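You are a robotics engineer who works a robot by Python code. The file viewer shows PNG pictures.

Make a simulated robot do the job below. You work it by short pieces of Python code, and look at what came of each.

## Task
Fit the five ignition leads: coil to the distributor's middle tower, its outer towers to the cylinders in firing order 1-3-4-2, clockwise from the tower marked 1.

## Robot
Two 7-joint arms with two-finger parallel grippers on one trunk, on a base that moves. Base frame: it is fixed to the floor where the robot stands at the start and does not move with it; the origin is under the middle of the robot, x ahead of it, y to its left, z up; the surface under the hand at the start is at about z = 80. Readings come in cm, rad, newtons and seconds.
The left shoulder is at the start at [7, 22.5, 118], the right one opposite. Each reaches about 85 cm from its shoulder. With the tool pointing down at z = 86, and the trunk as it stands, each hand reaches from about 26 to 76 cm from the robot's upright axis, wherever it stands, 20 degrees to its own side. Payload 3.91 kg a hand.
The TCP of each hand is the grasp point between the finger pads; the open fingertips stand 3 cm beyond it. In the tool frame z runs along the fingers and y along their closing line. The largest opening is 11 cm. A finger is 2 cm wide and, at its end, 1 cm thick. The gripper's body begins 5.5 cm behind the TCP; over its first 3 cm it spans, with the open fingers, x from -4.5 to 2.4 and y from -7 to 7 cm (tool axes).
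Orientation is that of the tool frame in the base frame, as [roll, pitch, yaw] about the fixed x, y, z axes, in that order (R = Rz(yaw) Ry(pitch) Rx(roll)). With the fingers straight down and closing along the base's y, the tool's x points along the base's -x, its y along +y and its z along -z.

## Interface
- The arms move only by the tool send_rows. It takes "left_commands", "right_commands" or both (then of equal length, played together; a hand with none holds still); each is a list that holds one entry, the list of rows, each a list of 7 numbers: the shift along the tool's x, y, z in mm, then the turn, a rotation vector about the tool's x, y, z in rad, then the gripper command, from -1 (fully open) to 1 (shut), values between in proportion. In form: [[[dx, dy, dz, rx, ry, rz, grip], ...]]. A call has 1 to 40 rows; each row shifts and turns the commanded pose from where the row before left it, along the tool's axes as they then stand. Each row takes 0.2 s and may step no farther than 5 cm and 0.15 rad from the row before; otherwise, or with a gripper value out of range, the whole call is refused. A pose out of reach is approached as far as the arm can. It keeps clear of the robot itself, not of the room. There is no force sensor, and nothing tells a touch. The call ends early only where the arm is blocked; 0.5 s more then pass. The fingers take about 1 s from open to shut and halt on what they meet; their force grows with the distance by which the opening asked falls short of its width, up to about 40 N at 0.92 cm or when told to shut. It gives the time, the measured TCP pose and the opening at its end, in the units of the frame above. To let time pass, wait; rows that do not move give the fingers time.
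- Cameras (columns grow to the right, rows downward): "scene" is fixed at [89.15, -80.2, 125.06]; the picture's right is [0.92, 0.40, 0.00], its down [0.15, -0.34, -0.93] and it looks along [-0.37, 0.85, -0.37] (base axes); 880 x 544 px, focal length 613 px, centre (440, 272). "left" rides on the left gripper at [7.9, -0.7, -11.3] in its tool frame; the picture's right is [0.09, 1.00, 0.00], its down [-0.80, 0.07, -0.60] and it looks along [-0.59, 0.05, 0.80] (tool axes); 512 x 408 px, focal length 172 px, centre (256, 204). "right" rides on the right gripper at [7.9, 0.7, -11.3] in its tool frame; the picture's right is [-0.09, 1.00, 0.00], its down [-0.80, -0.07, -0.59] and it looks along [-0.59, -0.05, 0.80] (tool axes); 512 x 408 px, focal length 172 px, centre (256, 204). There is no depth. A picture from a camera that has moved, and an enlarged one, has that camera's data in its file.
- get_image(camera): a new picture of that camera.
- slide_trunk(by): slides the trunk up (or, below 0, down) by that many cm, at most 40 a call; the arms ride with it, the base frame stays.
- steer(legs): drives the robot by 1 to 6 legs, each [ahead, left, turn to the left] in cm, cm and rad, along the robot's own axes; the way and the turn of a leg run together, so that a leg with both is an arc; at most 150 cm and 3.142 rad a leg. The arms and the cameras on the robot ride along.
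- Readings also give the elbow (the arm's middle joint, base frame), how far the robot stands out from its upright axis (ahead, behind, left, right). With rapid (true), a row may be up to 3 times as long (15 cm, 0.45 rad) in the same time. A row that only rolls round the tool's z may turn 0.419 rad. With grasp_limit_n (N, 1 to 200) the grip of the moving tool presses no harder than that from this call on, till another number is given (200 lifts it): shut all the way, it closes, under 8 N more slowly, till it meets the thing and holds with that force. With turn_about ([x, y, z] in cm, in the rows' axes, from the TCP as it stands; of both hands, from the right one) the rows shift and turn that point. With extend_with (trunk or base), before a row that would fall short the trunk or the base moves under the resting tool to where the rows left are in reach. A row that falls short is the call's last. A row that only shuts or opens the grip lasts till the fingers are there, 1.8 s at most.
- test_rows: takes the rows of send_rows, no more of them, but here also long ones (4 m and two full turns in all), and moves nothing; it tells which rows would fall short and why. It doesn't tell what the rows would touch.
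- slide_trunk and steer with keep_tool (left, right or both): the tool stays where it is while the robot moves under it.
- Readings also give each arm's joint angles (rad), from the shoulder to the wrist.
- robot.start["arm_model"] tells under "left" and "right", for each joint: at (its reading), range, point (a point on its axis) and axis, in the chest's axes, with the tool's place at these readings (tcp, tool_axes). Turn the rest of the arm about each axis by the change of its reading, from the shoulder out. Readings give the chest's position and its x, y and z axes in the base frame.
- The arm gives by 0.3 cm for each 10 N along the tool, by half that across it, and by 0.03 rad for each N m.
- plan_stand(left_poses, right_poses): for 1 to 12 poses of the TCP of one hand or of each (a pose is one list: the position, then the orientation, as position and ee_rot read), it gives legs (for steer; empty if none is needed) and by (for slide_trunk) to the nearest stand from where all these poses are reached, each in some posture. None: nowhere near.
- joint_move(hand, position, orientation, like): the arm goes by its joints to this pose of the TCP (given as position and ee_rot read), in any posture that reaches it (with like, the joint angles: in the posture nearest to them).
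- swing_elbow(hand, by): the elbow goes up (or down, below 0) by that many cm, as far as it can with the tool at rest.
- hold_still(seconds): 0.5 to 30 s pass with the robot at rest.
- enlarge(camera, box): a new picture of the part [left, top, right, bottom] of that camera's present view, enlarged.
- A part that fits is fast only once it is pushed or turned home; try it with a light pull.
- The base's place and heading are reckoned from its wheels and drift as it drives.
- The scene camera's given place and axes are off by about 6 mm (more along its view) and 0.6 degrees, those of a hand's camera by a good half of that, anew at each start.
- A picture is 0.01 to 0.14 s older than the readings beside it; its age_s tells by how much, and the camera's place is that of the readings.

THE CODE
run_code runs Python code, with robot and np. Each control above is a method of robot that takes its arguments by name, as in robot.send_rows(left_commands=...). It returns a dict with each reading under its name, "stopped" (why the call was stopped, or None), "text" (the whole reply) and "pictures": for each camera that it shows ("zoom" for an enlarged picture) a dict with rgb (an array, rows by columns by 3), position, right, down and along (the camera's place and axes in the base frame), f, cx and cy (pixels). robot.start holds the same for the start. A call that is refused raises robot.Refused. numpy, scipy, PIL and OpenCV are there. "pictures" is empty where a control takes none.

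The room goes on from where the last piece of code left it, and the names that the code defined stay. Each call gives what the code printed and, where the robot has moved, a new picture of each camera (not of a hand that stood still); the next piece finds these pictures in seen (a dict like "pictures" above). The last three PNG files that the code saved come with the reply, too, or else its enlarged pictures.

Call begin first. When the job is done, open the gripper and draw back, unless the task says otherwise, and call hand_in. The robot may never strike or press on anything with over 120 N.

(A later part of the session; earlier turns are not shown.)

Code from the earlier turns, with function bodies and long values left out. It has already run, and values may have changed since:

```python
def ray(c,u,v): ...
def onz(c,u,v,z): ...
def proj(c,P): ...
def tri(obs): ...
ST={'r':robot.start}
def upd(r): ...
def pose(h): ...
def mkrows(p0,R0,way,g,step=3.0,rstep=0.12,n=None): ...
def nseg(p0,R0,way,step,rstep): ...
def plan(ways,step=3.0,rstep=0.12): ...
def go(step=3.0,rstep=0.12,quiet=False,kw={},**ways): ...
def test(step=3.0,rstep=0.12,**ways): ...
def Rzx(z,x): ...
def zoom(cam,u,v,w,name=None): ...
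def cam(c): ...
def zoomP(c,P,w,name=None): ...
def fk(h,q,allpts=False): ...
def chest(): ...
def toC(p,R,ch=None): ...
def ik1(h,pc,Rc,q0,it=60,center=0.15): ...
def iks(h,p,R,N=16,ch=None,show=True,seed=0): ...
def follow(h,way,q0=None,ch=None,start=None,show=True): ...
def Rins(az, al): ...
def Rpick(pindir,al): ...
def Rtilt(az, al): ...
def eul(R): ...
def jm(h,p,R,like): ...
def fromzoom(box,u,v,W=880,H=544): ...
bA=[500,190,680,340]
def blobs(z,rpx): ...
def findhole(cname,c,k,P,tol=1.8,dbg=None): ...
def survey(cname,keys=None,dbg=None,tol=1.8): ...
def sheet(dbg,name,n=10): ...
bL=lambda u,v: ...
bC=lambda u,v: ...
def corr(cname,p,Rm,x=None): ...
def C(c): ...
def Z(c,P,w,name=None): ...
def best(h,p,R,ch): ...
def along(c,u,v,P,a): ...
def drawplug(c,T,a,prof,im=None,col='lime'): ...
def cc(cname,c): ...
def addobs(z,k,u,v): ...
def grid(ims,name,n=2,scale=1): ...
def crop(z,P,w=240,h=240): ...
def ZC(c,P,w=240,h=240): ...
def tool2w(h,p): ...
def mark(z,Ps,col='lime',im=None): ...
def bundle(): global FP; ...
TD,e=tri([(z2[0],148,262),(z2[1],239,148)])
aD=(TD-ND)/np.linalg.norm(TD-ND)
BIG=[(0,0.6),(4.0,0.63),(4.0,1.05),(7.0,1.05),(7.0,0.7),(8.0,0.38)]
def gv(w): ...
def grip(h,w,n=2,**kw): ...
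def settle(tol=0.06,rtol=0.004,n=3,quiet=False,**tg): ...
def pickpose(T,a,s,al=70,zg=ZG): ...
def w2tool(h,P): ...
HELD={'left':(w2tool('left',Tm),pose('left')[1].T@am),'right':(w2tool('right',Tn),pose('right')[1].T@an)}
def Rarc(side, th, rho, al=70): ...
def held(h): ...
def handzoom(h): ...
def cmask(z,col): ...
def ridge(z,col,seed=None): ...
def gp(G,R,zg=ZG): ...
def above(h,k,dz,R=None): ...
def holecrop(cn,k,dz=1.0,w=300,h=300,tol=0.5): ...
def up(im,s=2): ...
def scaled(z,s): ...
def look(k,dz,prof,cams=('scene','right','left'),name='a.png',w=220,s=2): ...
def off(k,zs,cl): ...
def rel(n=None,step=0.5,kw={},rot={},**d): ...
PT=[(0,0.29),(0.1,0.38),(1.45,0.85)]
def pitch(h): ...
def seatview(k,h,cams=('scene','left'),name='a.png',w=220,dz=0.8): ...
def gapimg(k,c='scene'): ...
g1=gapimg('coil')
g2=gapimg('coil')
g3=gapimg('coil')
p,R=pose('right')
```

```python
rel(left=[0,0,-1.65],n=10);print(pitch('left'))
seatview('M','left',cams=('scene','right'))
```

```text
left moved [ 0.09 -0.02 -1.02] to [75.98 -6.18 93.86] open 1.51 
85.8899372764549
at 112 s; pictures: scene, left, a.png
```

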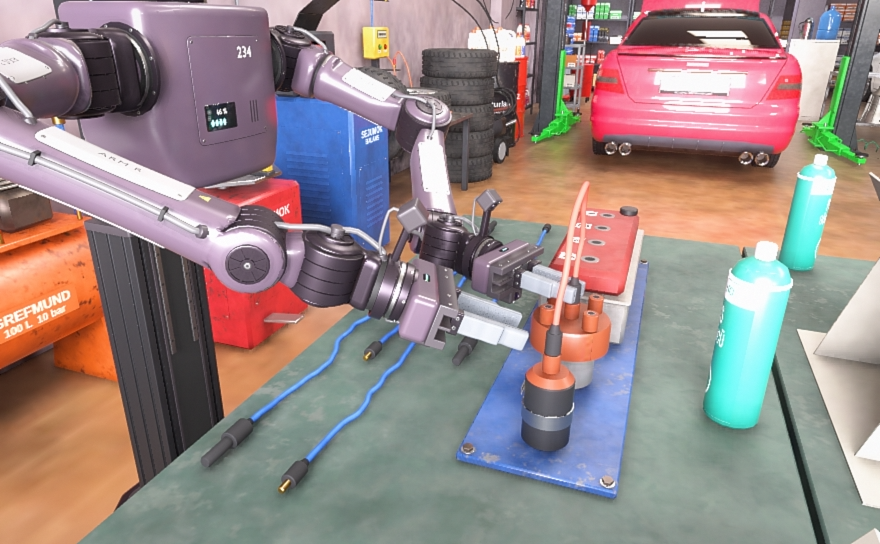

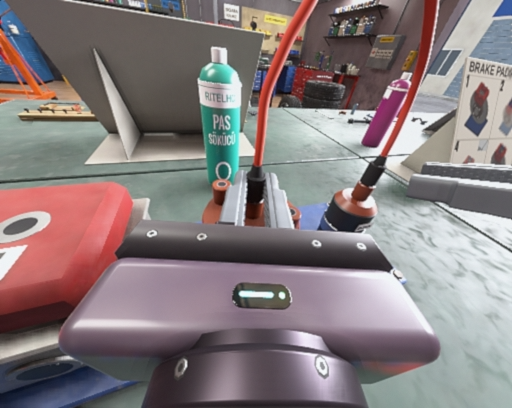

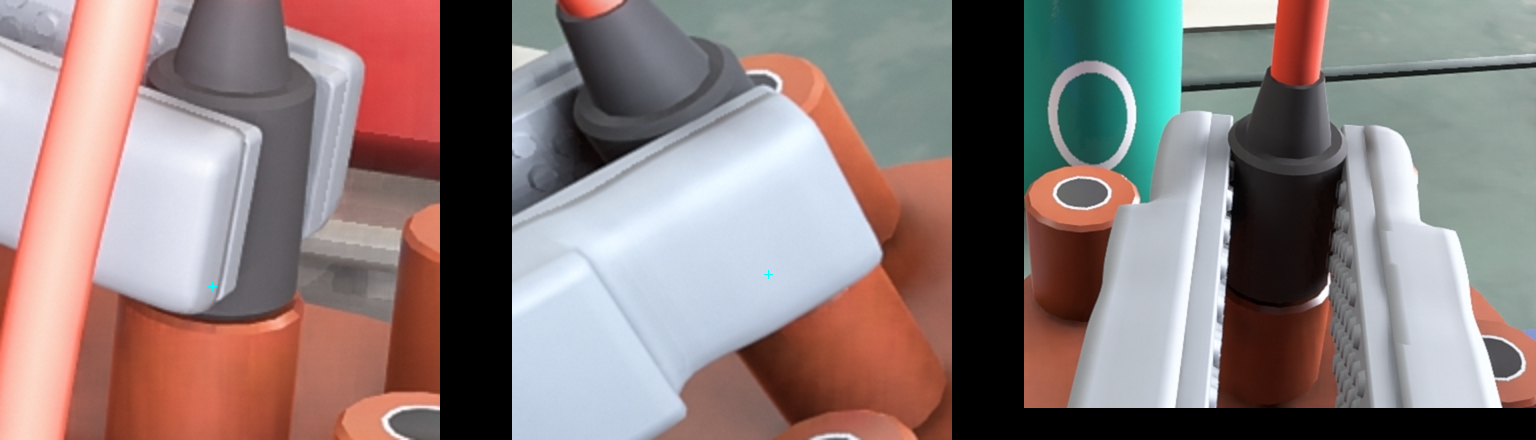

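```python
g0=gapimg('M')
rel(left=[0,0,1.2],n=6);print(pitch('left'));g1=gapimg('M')
rel(left=[0,0,-0.4],n=2)
grip('left',3.0,n=2)
p,R=pose('left');go(left=[(p-R[:,2]*3+[0,0,0.5],R),(p-R[:,2]*10+[0,0,4],R)],step=1.5)
grid([g0,g1,gapimg('M')],'a.png',n=3)
```

```text
left moved [ 0.03  0.   -0.04] to [76.01 -6.18 93.82] open 1.51 
84.62652155867525
left moved [-0.01  0.01  0.  ] to [76.   -6.17 93.82] open 1.51 
left opening 3.03 None
left at [66.29 -3.63 98.61] err [-0.06 -0.12 -0.11] rot err 0.002 open 3.03 q [1.319, 0.428, -1.977, 1.768, 0.833, -1.011, -2.047] elb [40.67, 33.33, 110.65]
at 118 s; pictures: scene, left, a.png
```

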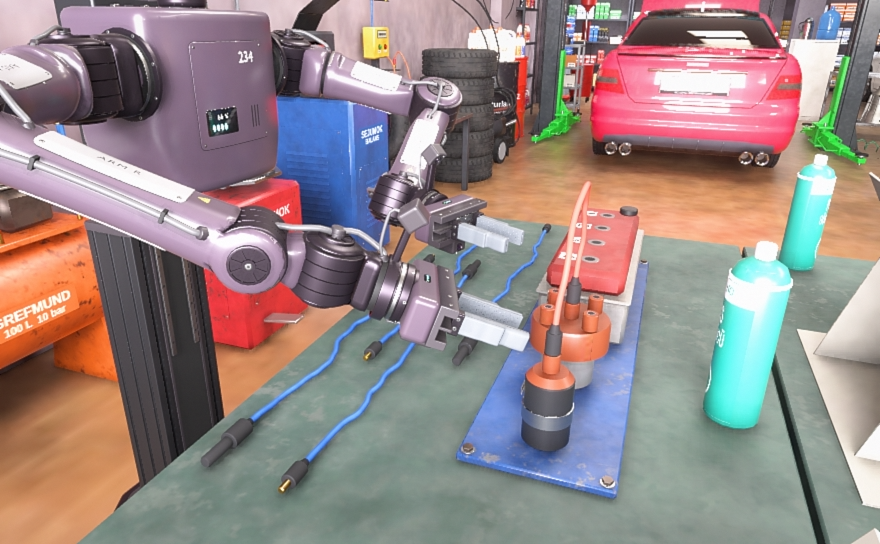

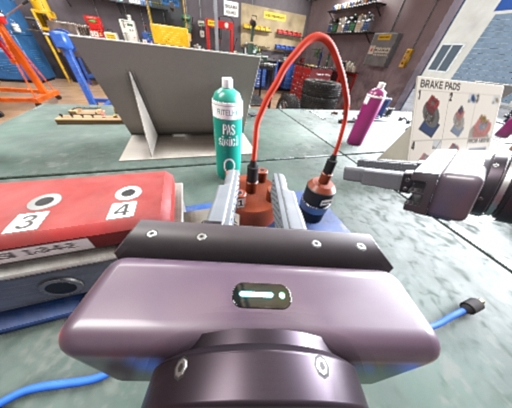

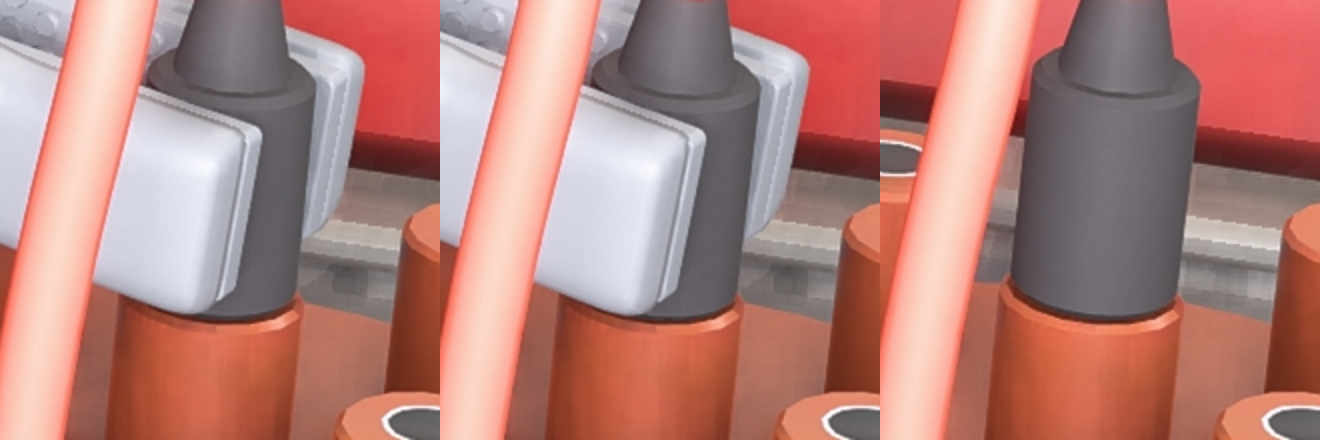

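```python
PIN=[(0,0.29),(0.1,0.38),(1.45,0.38),(1.45,0.85),(3.9,0.85),(3.9,0.6),(4.85,0.4)]
ZP,ZB=80.87,81.05
TD[2]=ZB
pD,RD=pickpose(TD,aD,5.7,al=70,zg=2.15)
sc=C('scene');PD=onz(sc,547,226,ZP);print(PD)
pP,RP=pickpose(PD,[-0.05,1,0],3.0,al=75,zg=2.3)
p,R=pose('right')
wr=[(p-R[:,2]*6+[0,0,3],R),gp([60,-18,99],Rarc(-1,45,20)),(pD+[-2,-3,11],Rarc(-1,10,0)),(pD+[0,0,3.5],RD)]
wl=[gp([62,15,102],Rarc(1,70,55,85)),gp([59,38,98],Rarc(1,40,20,80)),(pP+[0,-2,10],Rarc(1,10,0,75)),(pP+[0,0,5],RP)]
follow('right',wr);follow('left',wl);test(left=wl);test(right=wr)
```

```text
[59.12 59.51 80.87]
   right [ 68.04 -26.13 100.91] worst err 0.00 minmargin 0.59 [ 1.52  1.34 -1.8   1.92 -0.07 -0.16 -1.64] elbow [ 22.2  -51.49 117.51]
   right [ 59.21 -18.94 101.12] worst err 0.00 minmargin 0.32 [ 1.72  1.07 -1.56  1.9  -1.15  0.12 -2.07] elbow [ 29.49 -48.09 120.81]
   right [60.68 -5.8  94.07] worst err 0.00 minmargin 0.11 [ 1.93  0.04 -2.11  1.25 -1.35  0.43 -2.01] elbow [ 42.06 -22.18 127.96]
   right [62.68 -2.8  86.57] worst err 0.00 minmargin 0.08 [ 1.72 -0.32 -2.36  0.8  -1.37  0.5  -2.13] elbow [ 41.45 -11.91 121.13]
   left [ 60.    16.24 102.68] worst err 0.00 minmargin 0.28 [ 1.33  1.39 -1.67  2.24  0.02 -0.31 -2.03] elbow [ 20.63  51.45 116.71]
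   left [ 58.17  39.13 100.01] worst err 0.00 minmargin 0.23 [ 1.52  1.41 -1.4   1.59 -1.23  0.4  -2.71] elbow [ 20.29  51.59 118.65]
   left [59.3  53.92 93.09] worst err 2.08 minmargin 0.00 [ 2.01  0.93 -2.42  1.05 -1.28  0.38 -3.  ] elbow [ 31.51  45.43 125.39]
   left [59.3  55.92 88.09] worst err 0.12 minmargin 0.00 [ 1.86  0.91 -2.36  1.04 -1.21  0.17 -2.96] elbow [ 32.67  45.13 122.77]
24 every row is in reach
22 right hand would fall short: row 21, 22 (row 21: the arm would meet the other arm; short by 1.1 cm and 0.017 rad; the last pose is in reach with the trunk moved by -5.0 cm; with extend_with the robot looks for a place from which the rows are in reach)
at 118 s; pictures: scene
```

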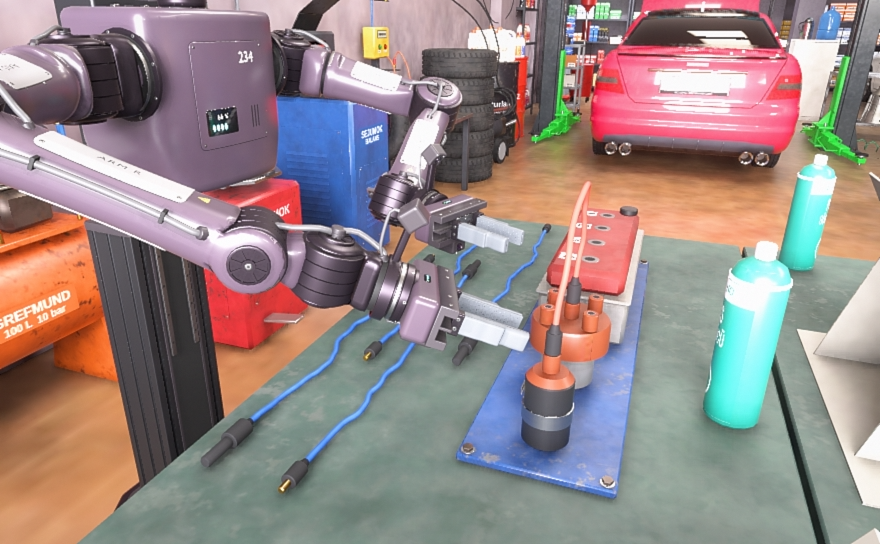

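```python
go(left=wl[:2])
test(right=wr)
go(right=wr)
zs=ZC('scene',TD-aD*4+[0,0,0.5],500,400);zr=Z('right',TD-aD*4.5,140)
grid([drawplug(z,TD,aD,BIG) for z in (zs,zr)],'a.png')
```

```text
left at [58.1  39.38 99.8 ] err [-0.07  0.25 -0.21] rot err 0.006 open 3.03 q [1.857, 1.433, -1.782, 1.627, -1.152, 0.442, -2.679] elb [19.56, 51.85, 119.95]
22 every row is in reach
right at [62.6  -3.04 86.55] err [-0.08 -0.24 -0.02] rot err 0.002 open 3.52 q [1.773, -0.297, -2.388, 0.904, -1.311, 0.531, -2.066] elb [41.52, -12.4, 122.48]
at 128 s; pictures: scene, right, left, a.png
```

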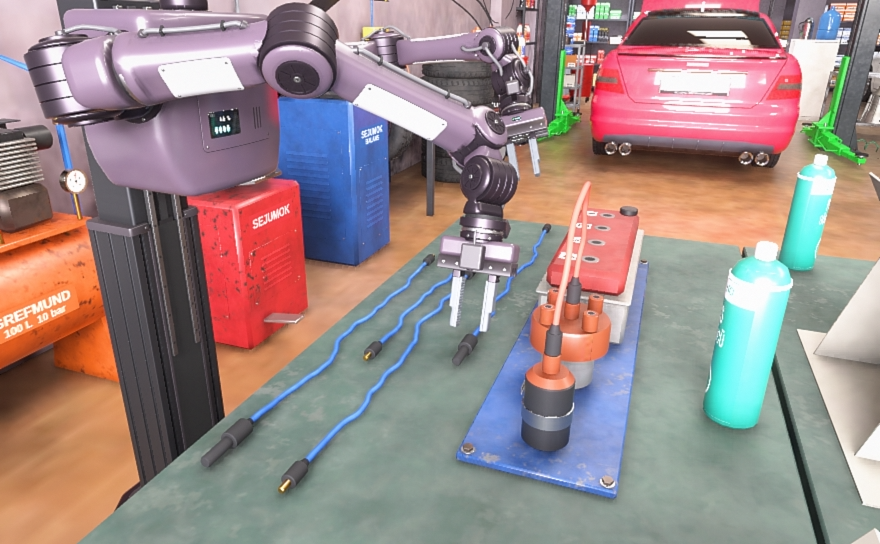

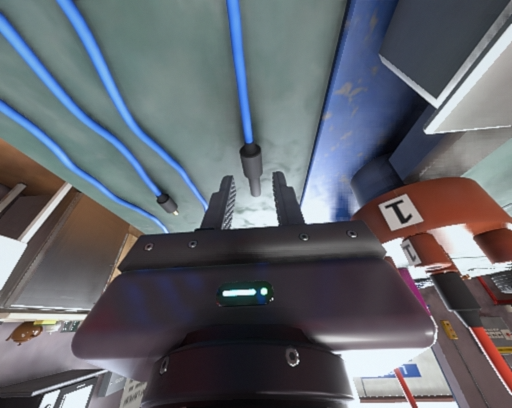

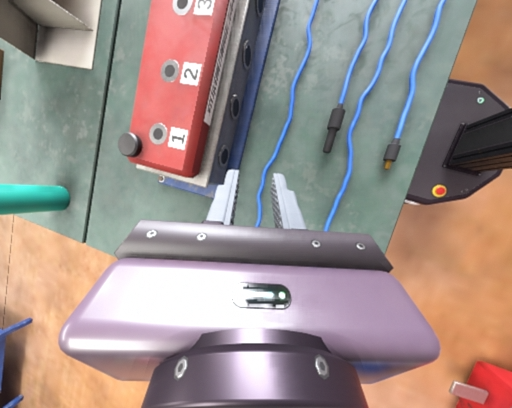

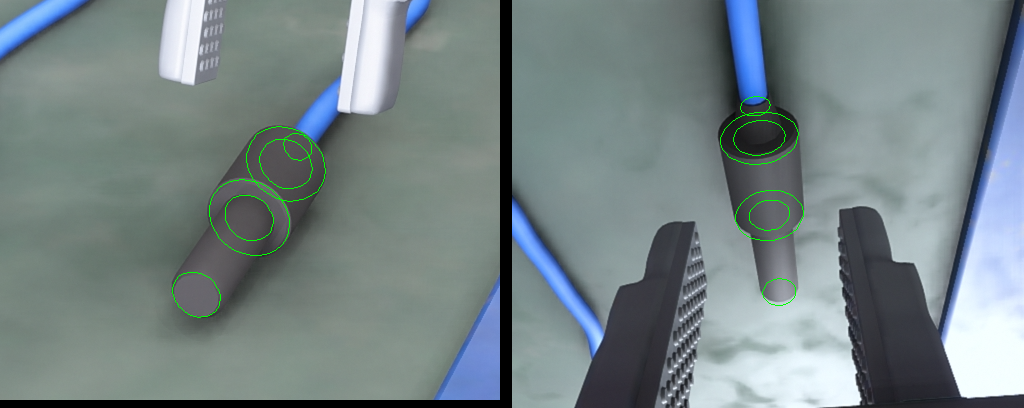

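```python
cr=C('right');sc=C('scene')
print('flange corner',tri([(cr,425,133),(sc,*fromzoom(bA,246,362))]))
print('cover corners',onz(sc,*fromzoom(bA,303,270),92.2),onz(sc,*fromzoom(bA,548,296),92.2),onz(sc,*fromzoom(bA,420,65),92.2))
go(right=[(pD+[0,0,1.5],RD)],step=1)
cl=C('left')
```

```text
flange corner (array([70.61,  4.29, 88.22]), [0.06, 0.06])
cover corners [72.43  5.72 92.2 ] [82.21  7.03 92.2 ] [70.94 38.92 92.2 ]
right at [62.88 -2.6  84.6 ] err [0.2  0.2  0.03] rot err 0.002 open 3.52 q [1.719, -0.326, -2.421, 0.841, -1.292, 0.532, -2.07] elb [41.42, -12.19, 120.73]
at 129 s; pictures: scene, right
```

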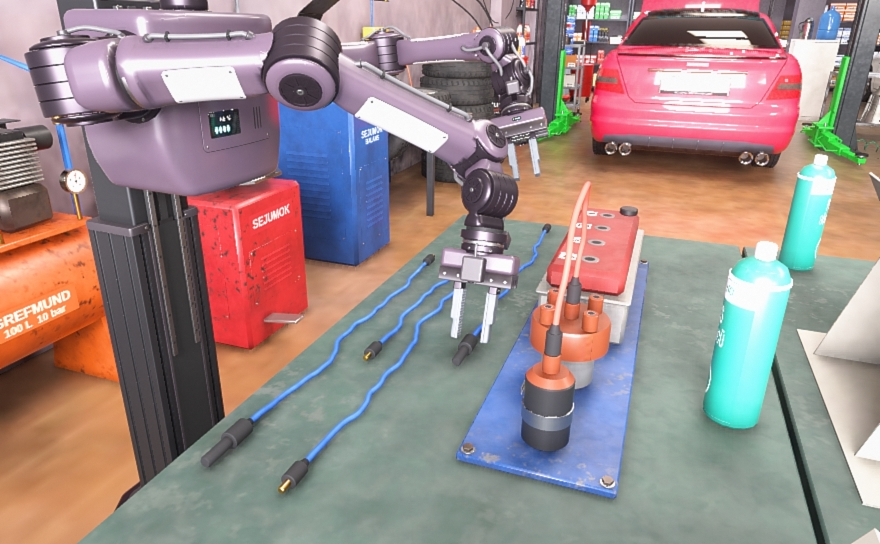

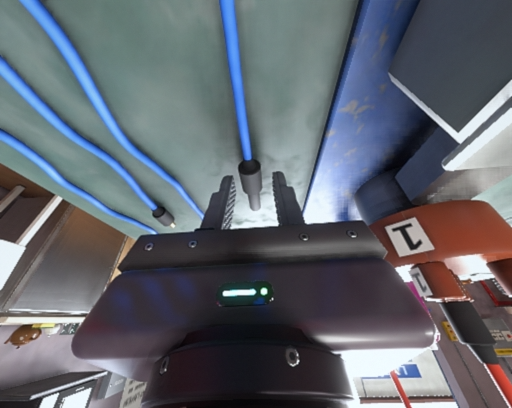

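```python
rel(right=[-0.1,-0.05,-1.5],step=0.4)
grip('right',None,n=3)
HELD['right']=(w2tool('right',TD),pose('right')[1].T@aD);print(HELD['right'])
h0=handzoom('right');s0=ZC('scene',TD-aD*4+[0,0,0.5],500,400)
rel(right=[-0.3,-1,2],step=0.4)
h1=handzoom('right');s1=ZC('scene',TD-aD*4+[0,0,1.5],500,400)
grid([s0,h0,s1,h1],'a.png')
```

```text
right moved [-0.07  0.03 -1.4 ] to [62.81 -2.57 83.2 ] open 3.52 
right opening 1.9 None
(array([-5.46, -0.13,  4.19]), array([-0.94, -0.  ,  0.34]))
right moved [-0.51 -0.9   1.96] to [62.29 -3.57 85.09] open 1.9
at 133 s; pictures: scene, right, a.png
```

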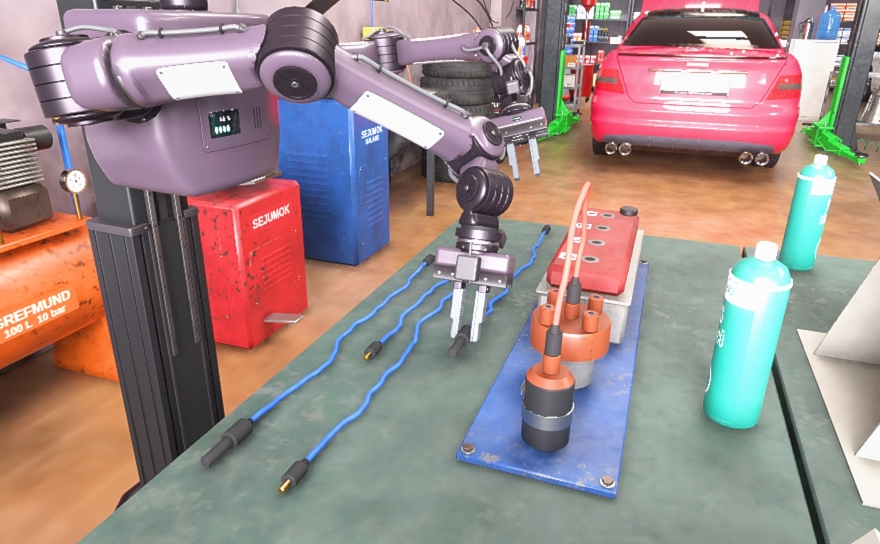

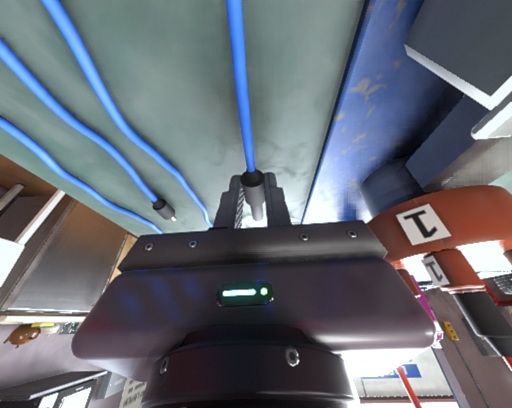

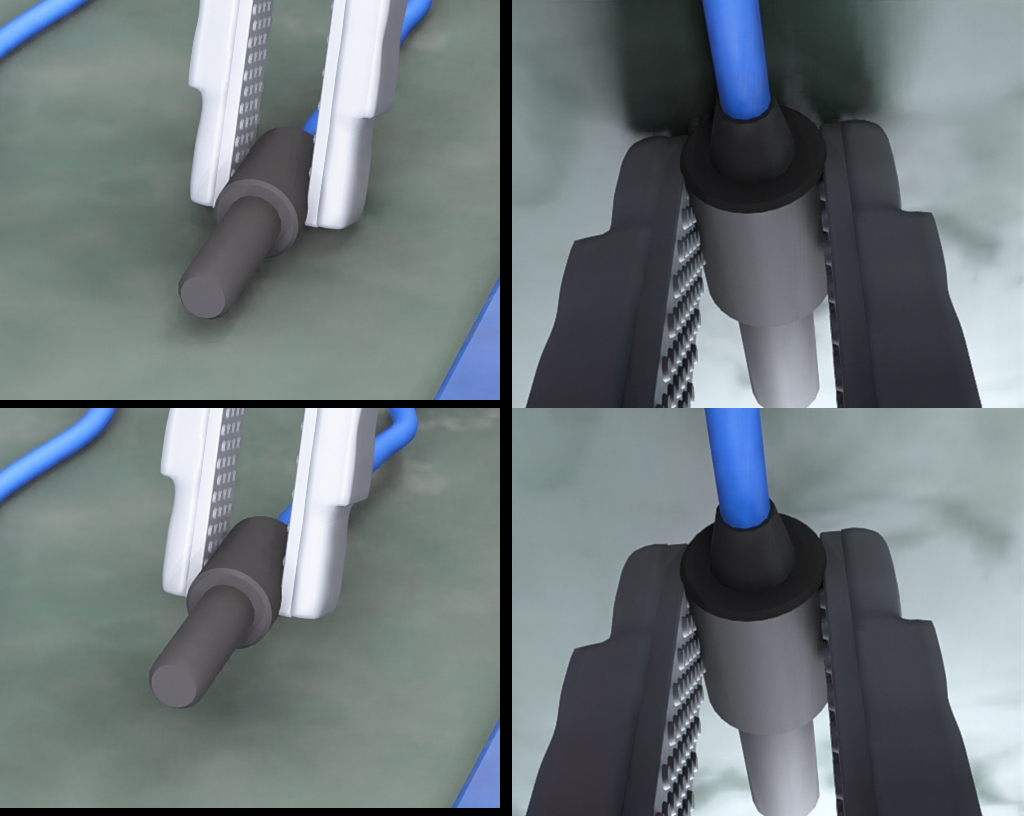

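```python
wr=[gp([61.5,-12,88],Rarc(-1,5,0),2.15),gp([61,-22,95],Rarc(-1,22,0),2.15)]
go(right=wr,step=1.0,rstep=0.04)
robot.hold_still(seconds=0.5)
zl=Z('left',[60,38,81],140,'a.png');zs=ZC('scene',[60,38,81],500,400);grid([zs,zl],'a.png')
```

```text
right at [ 61.15 -22.19  97.21] err [ 0.15 -0.11  0.06] rot err 0.005 open 1.9 q [2.136, 0.583, -2.265, 1.552, -1.185, 0.485, -2.243] elb [35.76, -37.8, 130.82]
at 138 s; pictures: scene, right, a.png
```

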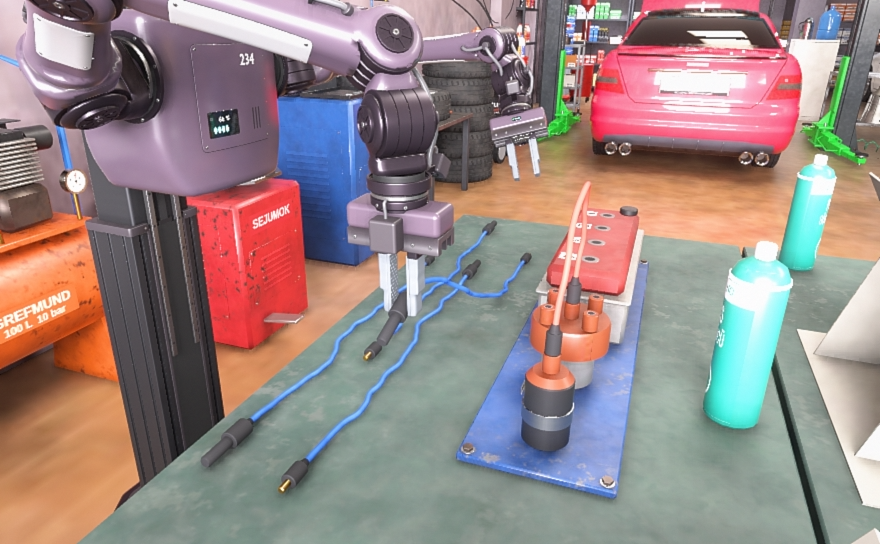

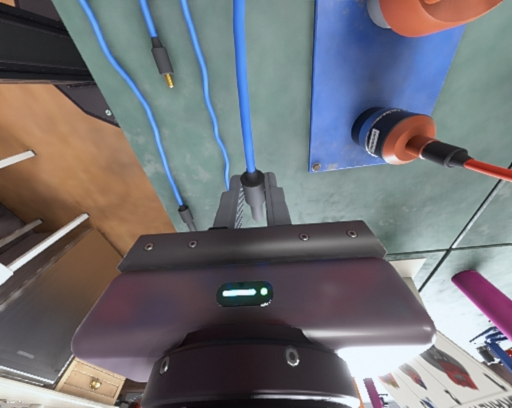

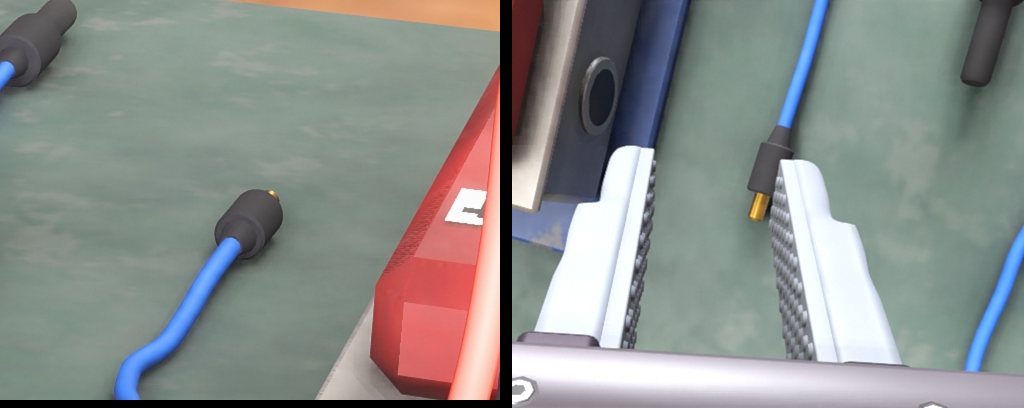

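```python
Tq,e=tri([(zs,271,197),(zl,757-512,216)]);Nq,e2=tri([(zs,232,246),(zl,785-512,127)]);print(Tq,e,Nq,e2)
Tq=onz(zl,757-512,216,ZP);Nq=onz(zl,785-512,127,ZP);aq=(Tq-Nq)/np.linalg.norm(Tq-Nq);print(Tq,Nq,aq,np.linalg.norm(Tq-Nq))
pP,RP=pickpose(Tq,aq,3.0,al=75,zg=2.3)
wl=[(pP+[-1,0,9],RP),(pP+[0,0,3],RP)]
follow('left',wl);go(left=wl,step=2)
zr=Z('left',Tq-aq*2.5,100);zs=ZC('scene',Tq-aq*2+[0,0,0.5],500,400)
grid([drawplug(z,Tq,aq,PIN) for z in (zs,zr)],'a.png')
```

```text
[60.43 38.75 80.91] [0.13, 0.13] [60.44 33.94 80.75] [0.08, 0.08]
[60.31 38.71 80.87] [60.34 33.93 80.87] [-0.01  1.    0.  ] 4.781779414905521
   left [59.33 35.12 92.09] worst err 0.00 minmargin 0.03 [ 1.93  0.75 -2.16  1.48 -1.43  0.09 -2.47] elbow [ 35.34  41.85 125.24]
   left [60.33 35.12 86.09] worst err 0.00 minmargin 0.09 [ 1.81  0.7  -2.2   1.39 -1.3   0.06 -2.47] elbow [ 37.01  40.61 122.64]
left at [60.24 34.83 86.19] err [-0.09 -0.29  0.1 ] rot err 0.005 open 3.03 q [1.874, 0.689, -2.281, 1.449, -1.264, 0.091, -2.424] elb [37.28, 40.32, 123.74]
at 141 s; pictures: scene, left, a.png
```

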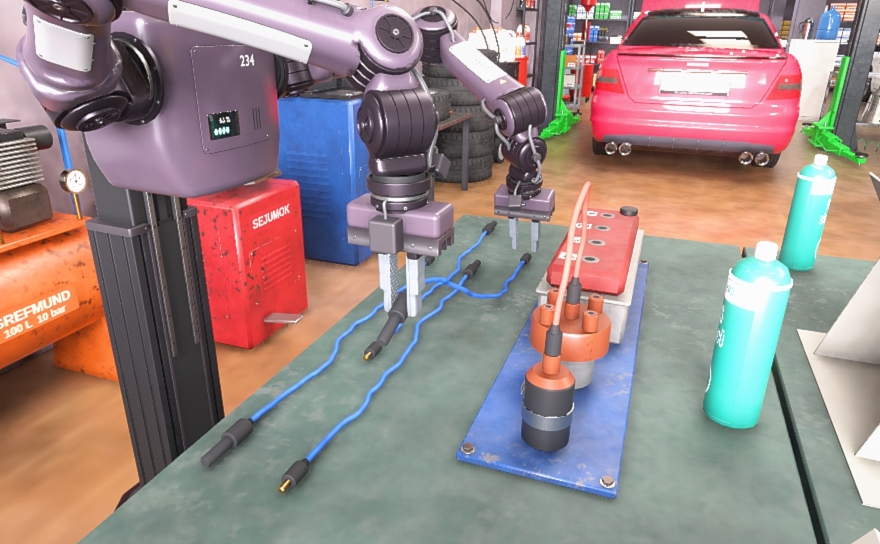

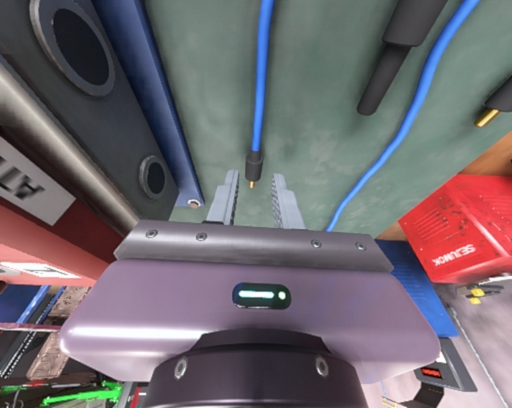

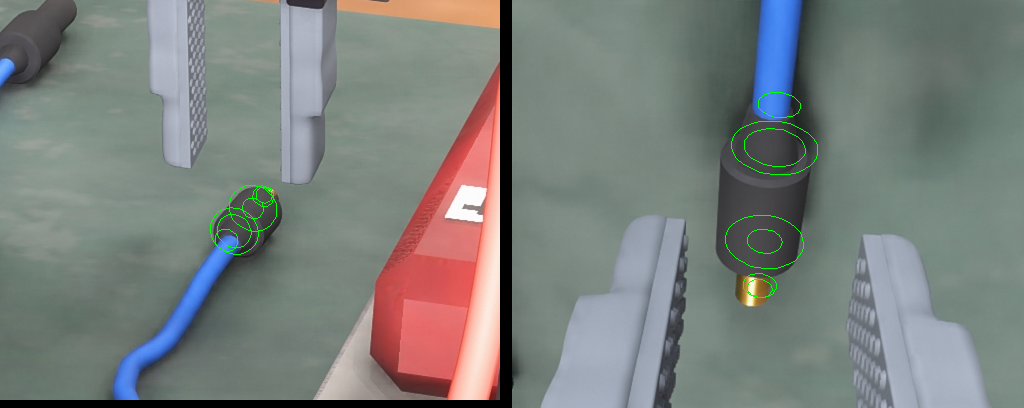

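```python
def frompix(z,tip,neck,zz):
    T=onz(z,*tip,zz);N=onz(z,*neck,zz);a=(T-N)/np.linalg.norm(T-N);print('T',T,'a',a,'len %.2f'%np.linalg.norm(T-N));return T,a
Tq,aq=frompix(zr,(752-512,294),(772-512,111),ZP)
pP,RP=pickpose(Tq,aq,2.95,al=75,zg=2.28)
go(left=[(pP+[0,0,1.2],RP),(pP,RP)],step=0.5)
grip('left',None,n=3)
HELD['left']=(np.array([0,0,2.3])+pose('left')[1].T@aq*2.95,pose('left')[1].T@aq);print(HELD['left'],w2tool('left',Tq))
h0=handzoom('left');s0=ZC('scene',Tq-aq*2+[0,0,0.5],500,400)
rel(left=[-0.2,-0.5,1.5],step=0.3)
h1=handzoom('left');s1=ZC('scene',Tq-aq*2+[0,0,0.5],500,400)
grid([s0,h0,s1,h1],'a.png')
```

```text
T [60.47 38.92 80.87] a [0. 1. 0.] len 4.91
left at [60.56 35.5  83.09] err [0.09 0.12 0.02] rot err 0.005 open 3.03 q [1.808, 0.675, -2.293, 1.396, -1.203, 0.072, -2.447] elb [37.52, 40.42, 122.47]
left opening 1.53 None
(array([-2.85,  0.01,  3.06]), array([-0.97,  0.01,  0.26])) [-2.72  0.1   3.03]
left moved [-0.24 -0.49  1.31] to [60.31 35.02 84.4 ] open 1.53
at 146 s; pictures: scene, left, a.png
```

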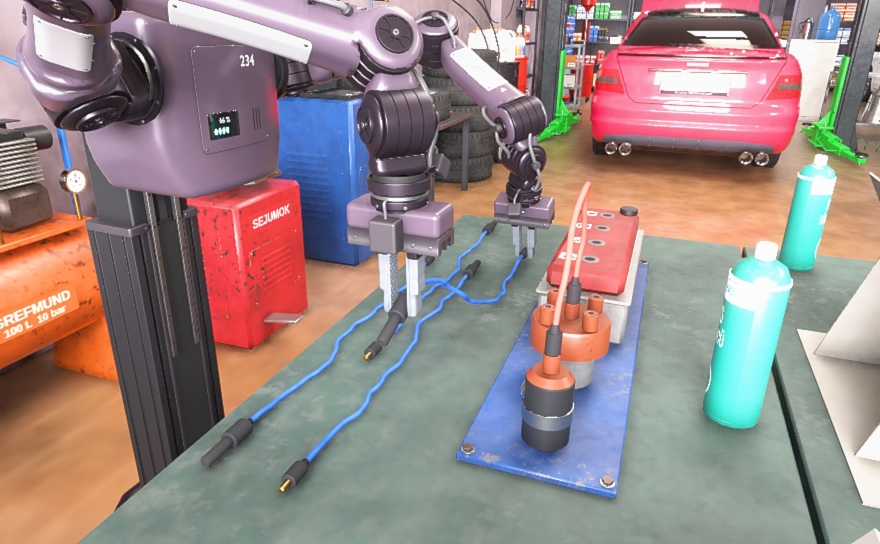

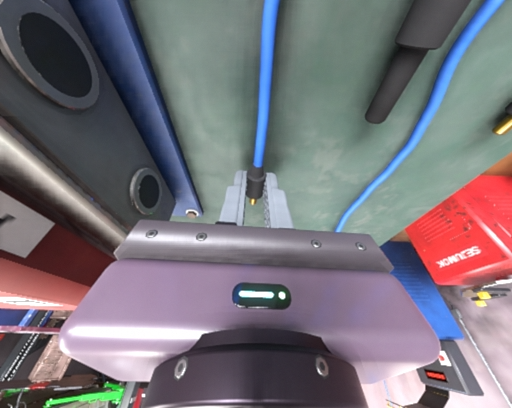

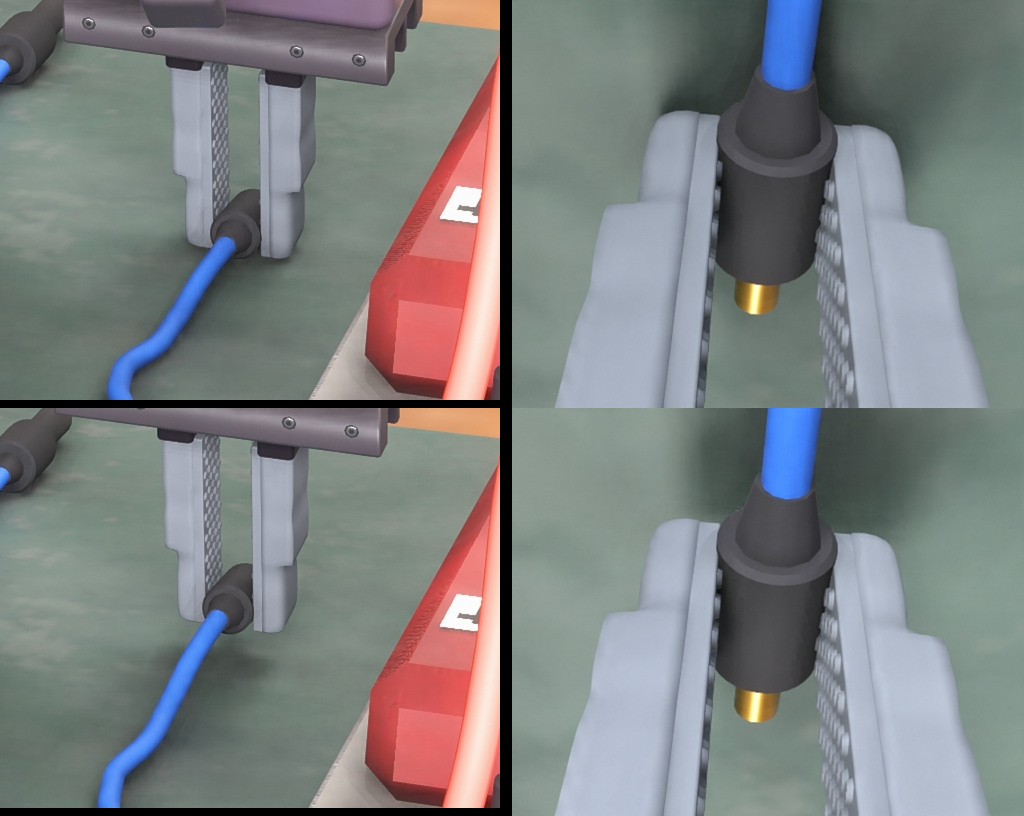

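```python
def arch(WR,WL,step=0.8,rstep=0.05):
    for a,b in zip(WR,WL):
        go(right=[a],left=[b],step=step,rstep=rstep,quiet=True)
        o=(ST['r']['right_opening'],ST['r']['left_opening']);print(pose('right')[0],pose('left')[0],o,'err %.2f %.2f'%(np.linalg.norm(pose('right')[0]-a[0]),np.linalg.norm(pose('left')[0]-b[0])))
        if min(o)<1.3 or ST['r']['stopped']: print('ABORT');break
WR=[gp([61,-22,95],Rarc(-1,25,0),2.15),gp([60,-23,98],Rarc(-1,50,25),2.15),gp([60,-24,102],Rarc(-1,72,45),2.15),gp([61,-25,103],Rarc(-1,90,60),2.15)]
WL=[gp([59,33.5,91],Rarc(1,25,0,75),2.3),gp([60,25,97],Rarc(1,50,25,75),2.3),gp([63,14,101],Rarc(1,72,50,75),2.3),gp([67,3,101],Rarc(1,90,65,75),2.3)]
follow('right',WR);follow('left',WL);test(right=WR,left=WL)
arch(WR[:2],WL[:2])
grid([handzoom('right'),handzoom('left')],'a.png')
```

```text
right [ 61.   -22.19  97.14] worst err 0.00 minmargin 0.27 [ 2.1   0.62 -2.22  1.53 -1.2   0.49 -2.27] elbow [ 36.02 -38.68 129.65]
   right [ 59.15 -23.93  99.74] worst err 0.00 minmargin 0.29 [ 1.88  1.26 -1.82  1.94 -0.95  0.18 -2.12] elbow [ 24.14 -50.49 120.68]
   right [ 58.57 -25.13 103.14] worst err 0.00 minmargin 0.37 [ 1.6   1.57 -1.62  2.14 -0.54  0.07 -1.89] elbow [ 15.66 -52.46 117.84]
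   right [ 59.25 -26.01 103.74] worst err 0.00 minmargin 0.30 [ 1.39  1.64 -1.6   2.21 -0.17 -0.07 -1.67] elbow [ 13.36 -52.53 117.87]
   left [59.   33.9  93.27] worst err 0.00 minmargin 0.17 [ 1.96  0.96 -2.1   1.48 -1.3   0.39 -2.63] elbow [ 31.32  46.1  123.96]
   left [59.06 26.16 98.75] worst err 0.00 minmargin 0.22 [ 1.75  1.36 -1.74  1.92 -0.88  0.24 -2.23] elbow [ 21.91  51.42 119.07]
   left [ 61.3   15.17 102.01] worst err 0.00 minmargin 0.34 [ 1.44  1.3  -1.59  2.17 -0.34 -0.29 -1.82] elbow [ 23.58  50.89 116.55]
   left [ 64.99   3.94 101.6 ] worst err 0.00 minmargin 0.35 [ 1.22  0.87 -1.55  2.05  0.05 -0.76 -1.75] elbow [ 33.31  44.17 110.83]
19 every row is in reach
[ 60.97 -22.02  96.98] [58.98 34.12 93.33] (1.9, 1.53) err 0.23 0.23
[ 59.13 -23.79  99.65] [59.12 26.   98.82] (1.9, 1.53) err 0.17 0.18
at 153 s; pictures: scene, right, left, a.png
```

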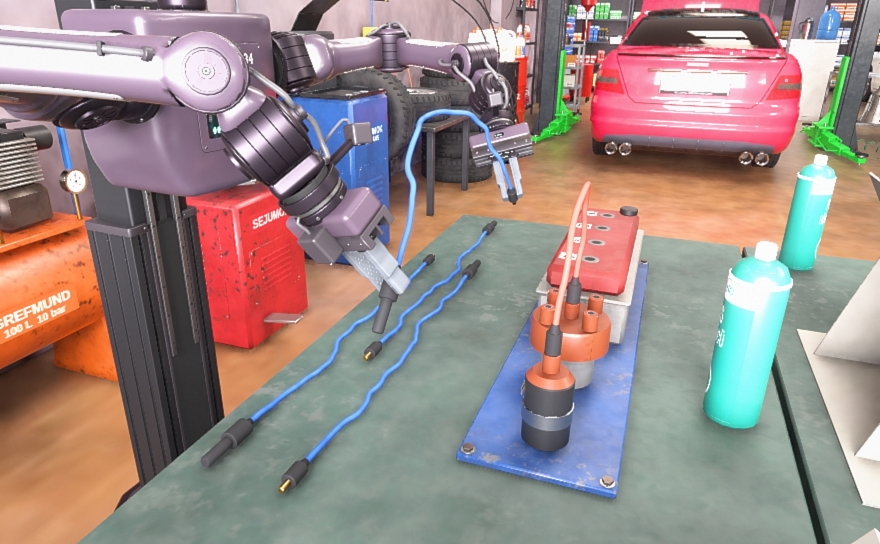

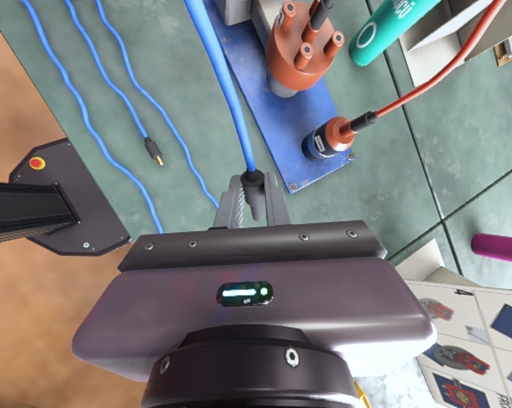

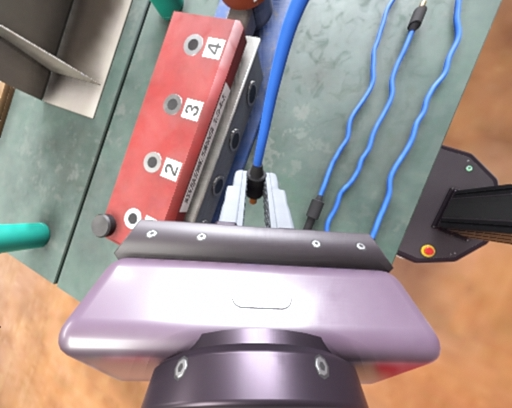

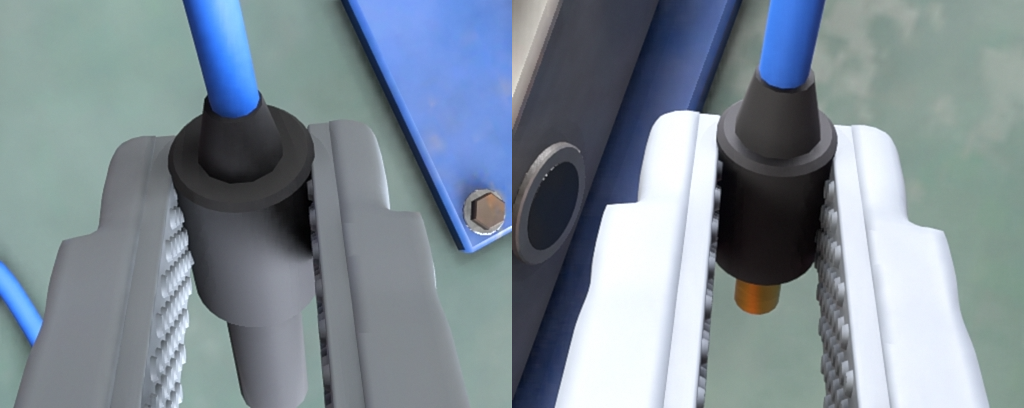

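```python
WR[3]=gp([59,-20,104],Rarc(-1,90,60),2.15)
arch(WR[2:],WL[2:])
RF=Rins(-25,75)
WL2=[(above('left','FL',4,RF)[0]+[-3,2.5,0],RF),above('left','FL',2,RF)];WR2=[gp([59,-18,104],Rarc(-1,90,60),2.15)]*2
follow('left',WL2);test(left=WL2,right=WR2)
arch(WR2,WL2,step=1.0)
zf,i1=look('FL',2.0,PT)
```

```text
[ 58.72 -25.3  103.28] [ 61.21  15.01 101.98] (1.9, 1.53) err 0.26 0.19
[ 57.12 -20.82 104.61] [ 65.12   4.07 101.53] (1.9, 1.53) err 0.26 0.20
   left [75.66 -0.28 99.81] worst err 0.00 minmargin 0.58 [ 1.39  0.56 -1.71  1.57  0.02 -0.58 -1.58] elbow [ 39.54  36.6  113.25]
   left [78.66 -2.78 97.81] worst err 0.00 minmargin 0.83 [ 1.33  0.42 -1.67  1.37  0.04 -0.52 -1.62] elbow [ 40.85  32.87 111.31]
6 every row is in reach
[ 57.27 -19.1  104.79] [75.74 -0.29 99.75] (1.9, 1.53) err 0.11 0.10
[ 57.3  -19.   104.78] [78.56 -2.74 97.69] (1.9, 1.53) err 0.07 0.16
FL [('scene', True), ('right', False), ('left', True)]
at 166 s; pictures: scene, right, left, a.png
```

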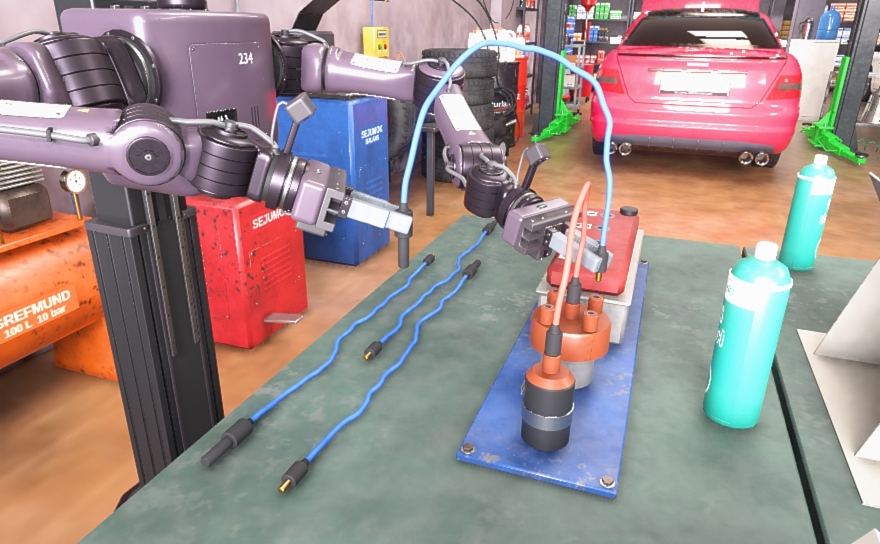

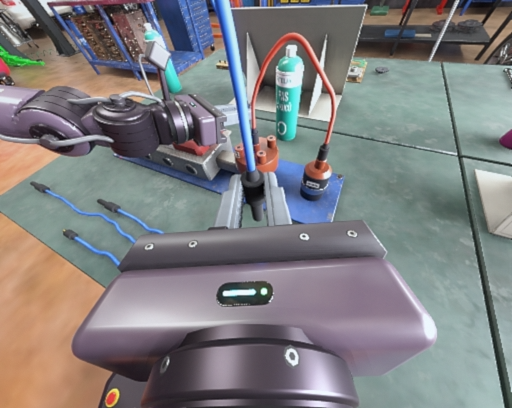

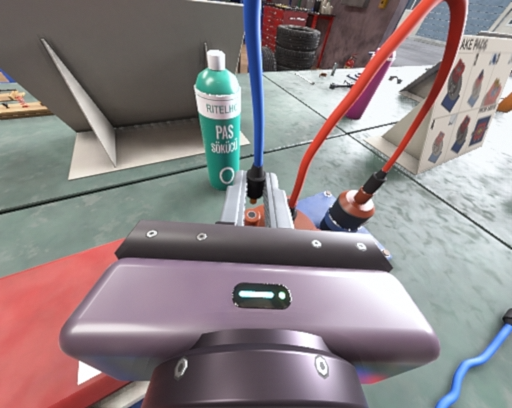

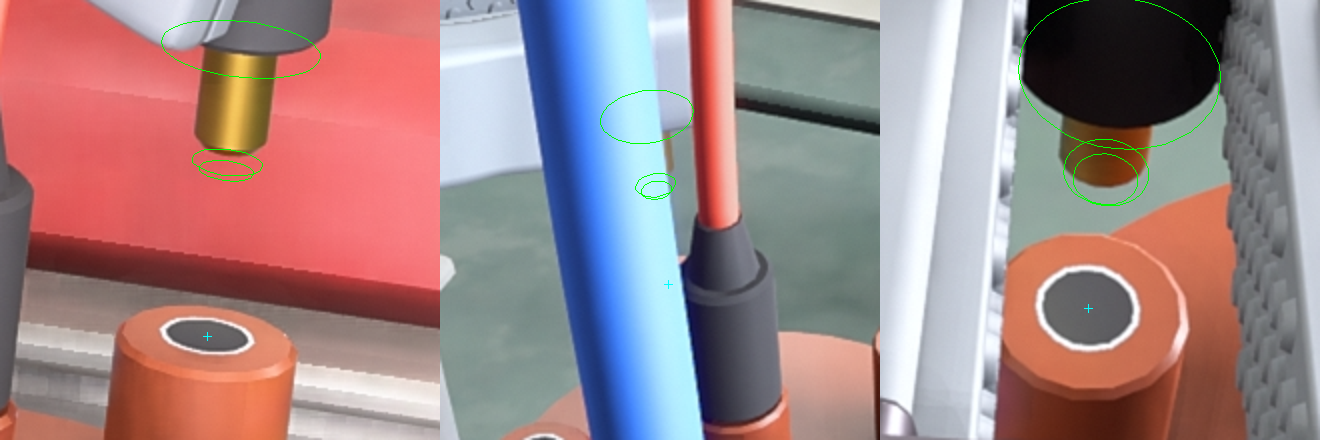

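```python
o=off('FL',zf,[(230,146),None,(224,162)])
rel(left=np.array([0,0,0.45])-o)
zf,i1=look('FL',0.45,PT,cams=('scene','left'),name=None);grid(i1+[cc('scene',zoom('scene',570,275,147))],'a.png',n=2)
```

```text
FL tip - hole [-0.    0.05  2.27] [0.01, 0.01]
left moved [-0.09 -0.11 -1.74] to [78.47 -2.85 95.95] open 1.53 
FL [('scene', True), ('left', False)]
at 167 s; pictures: scene, left, a.png
```

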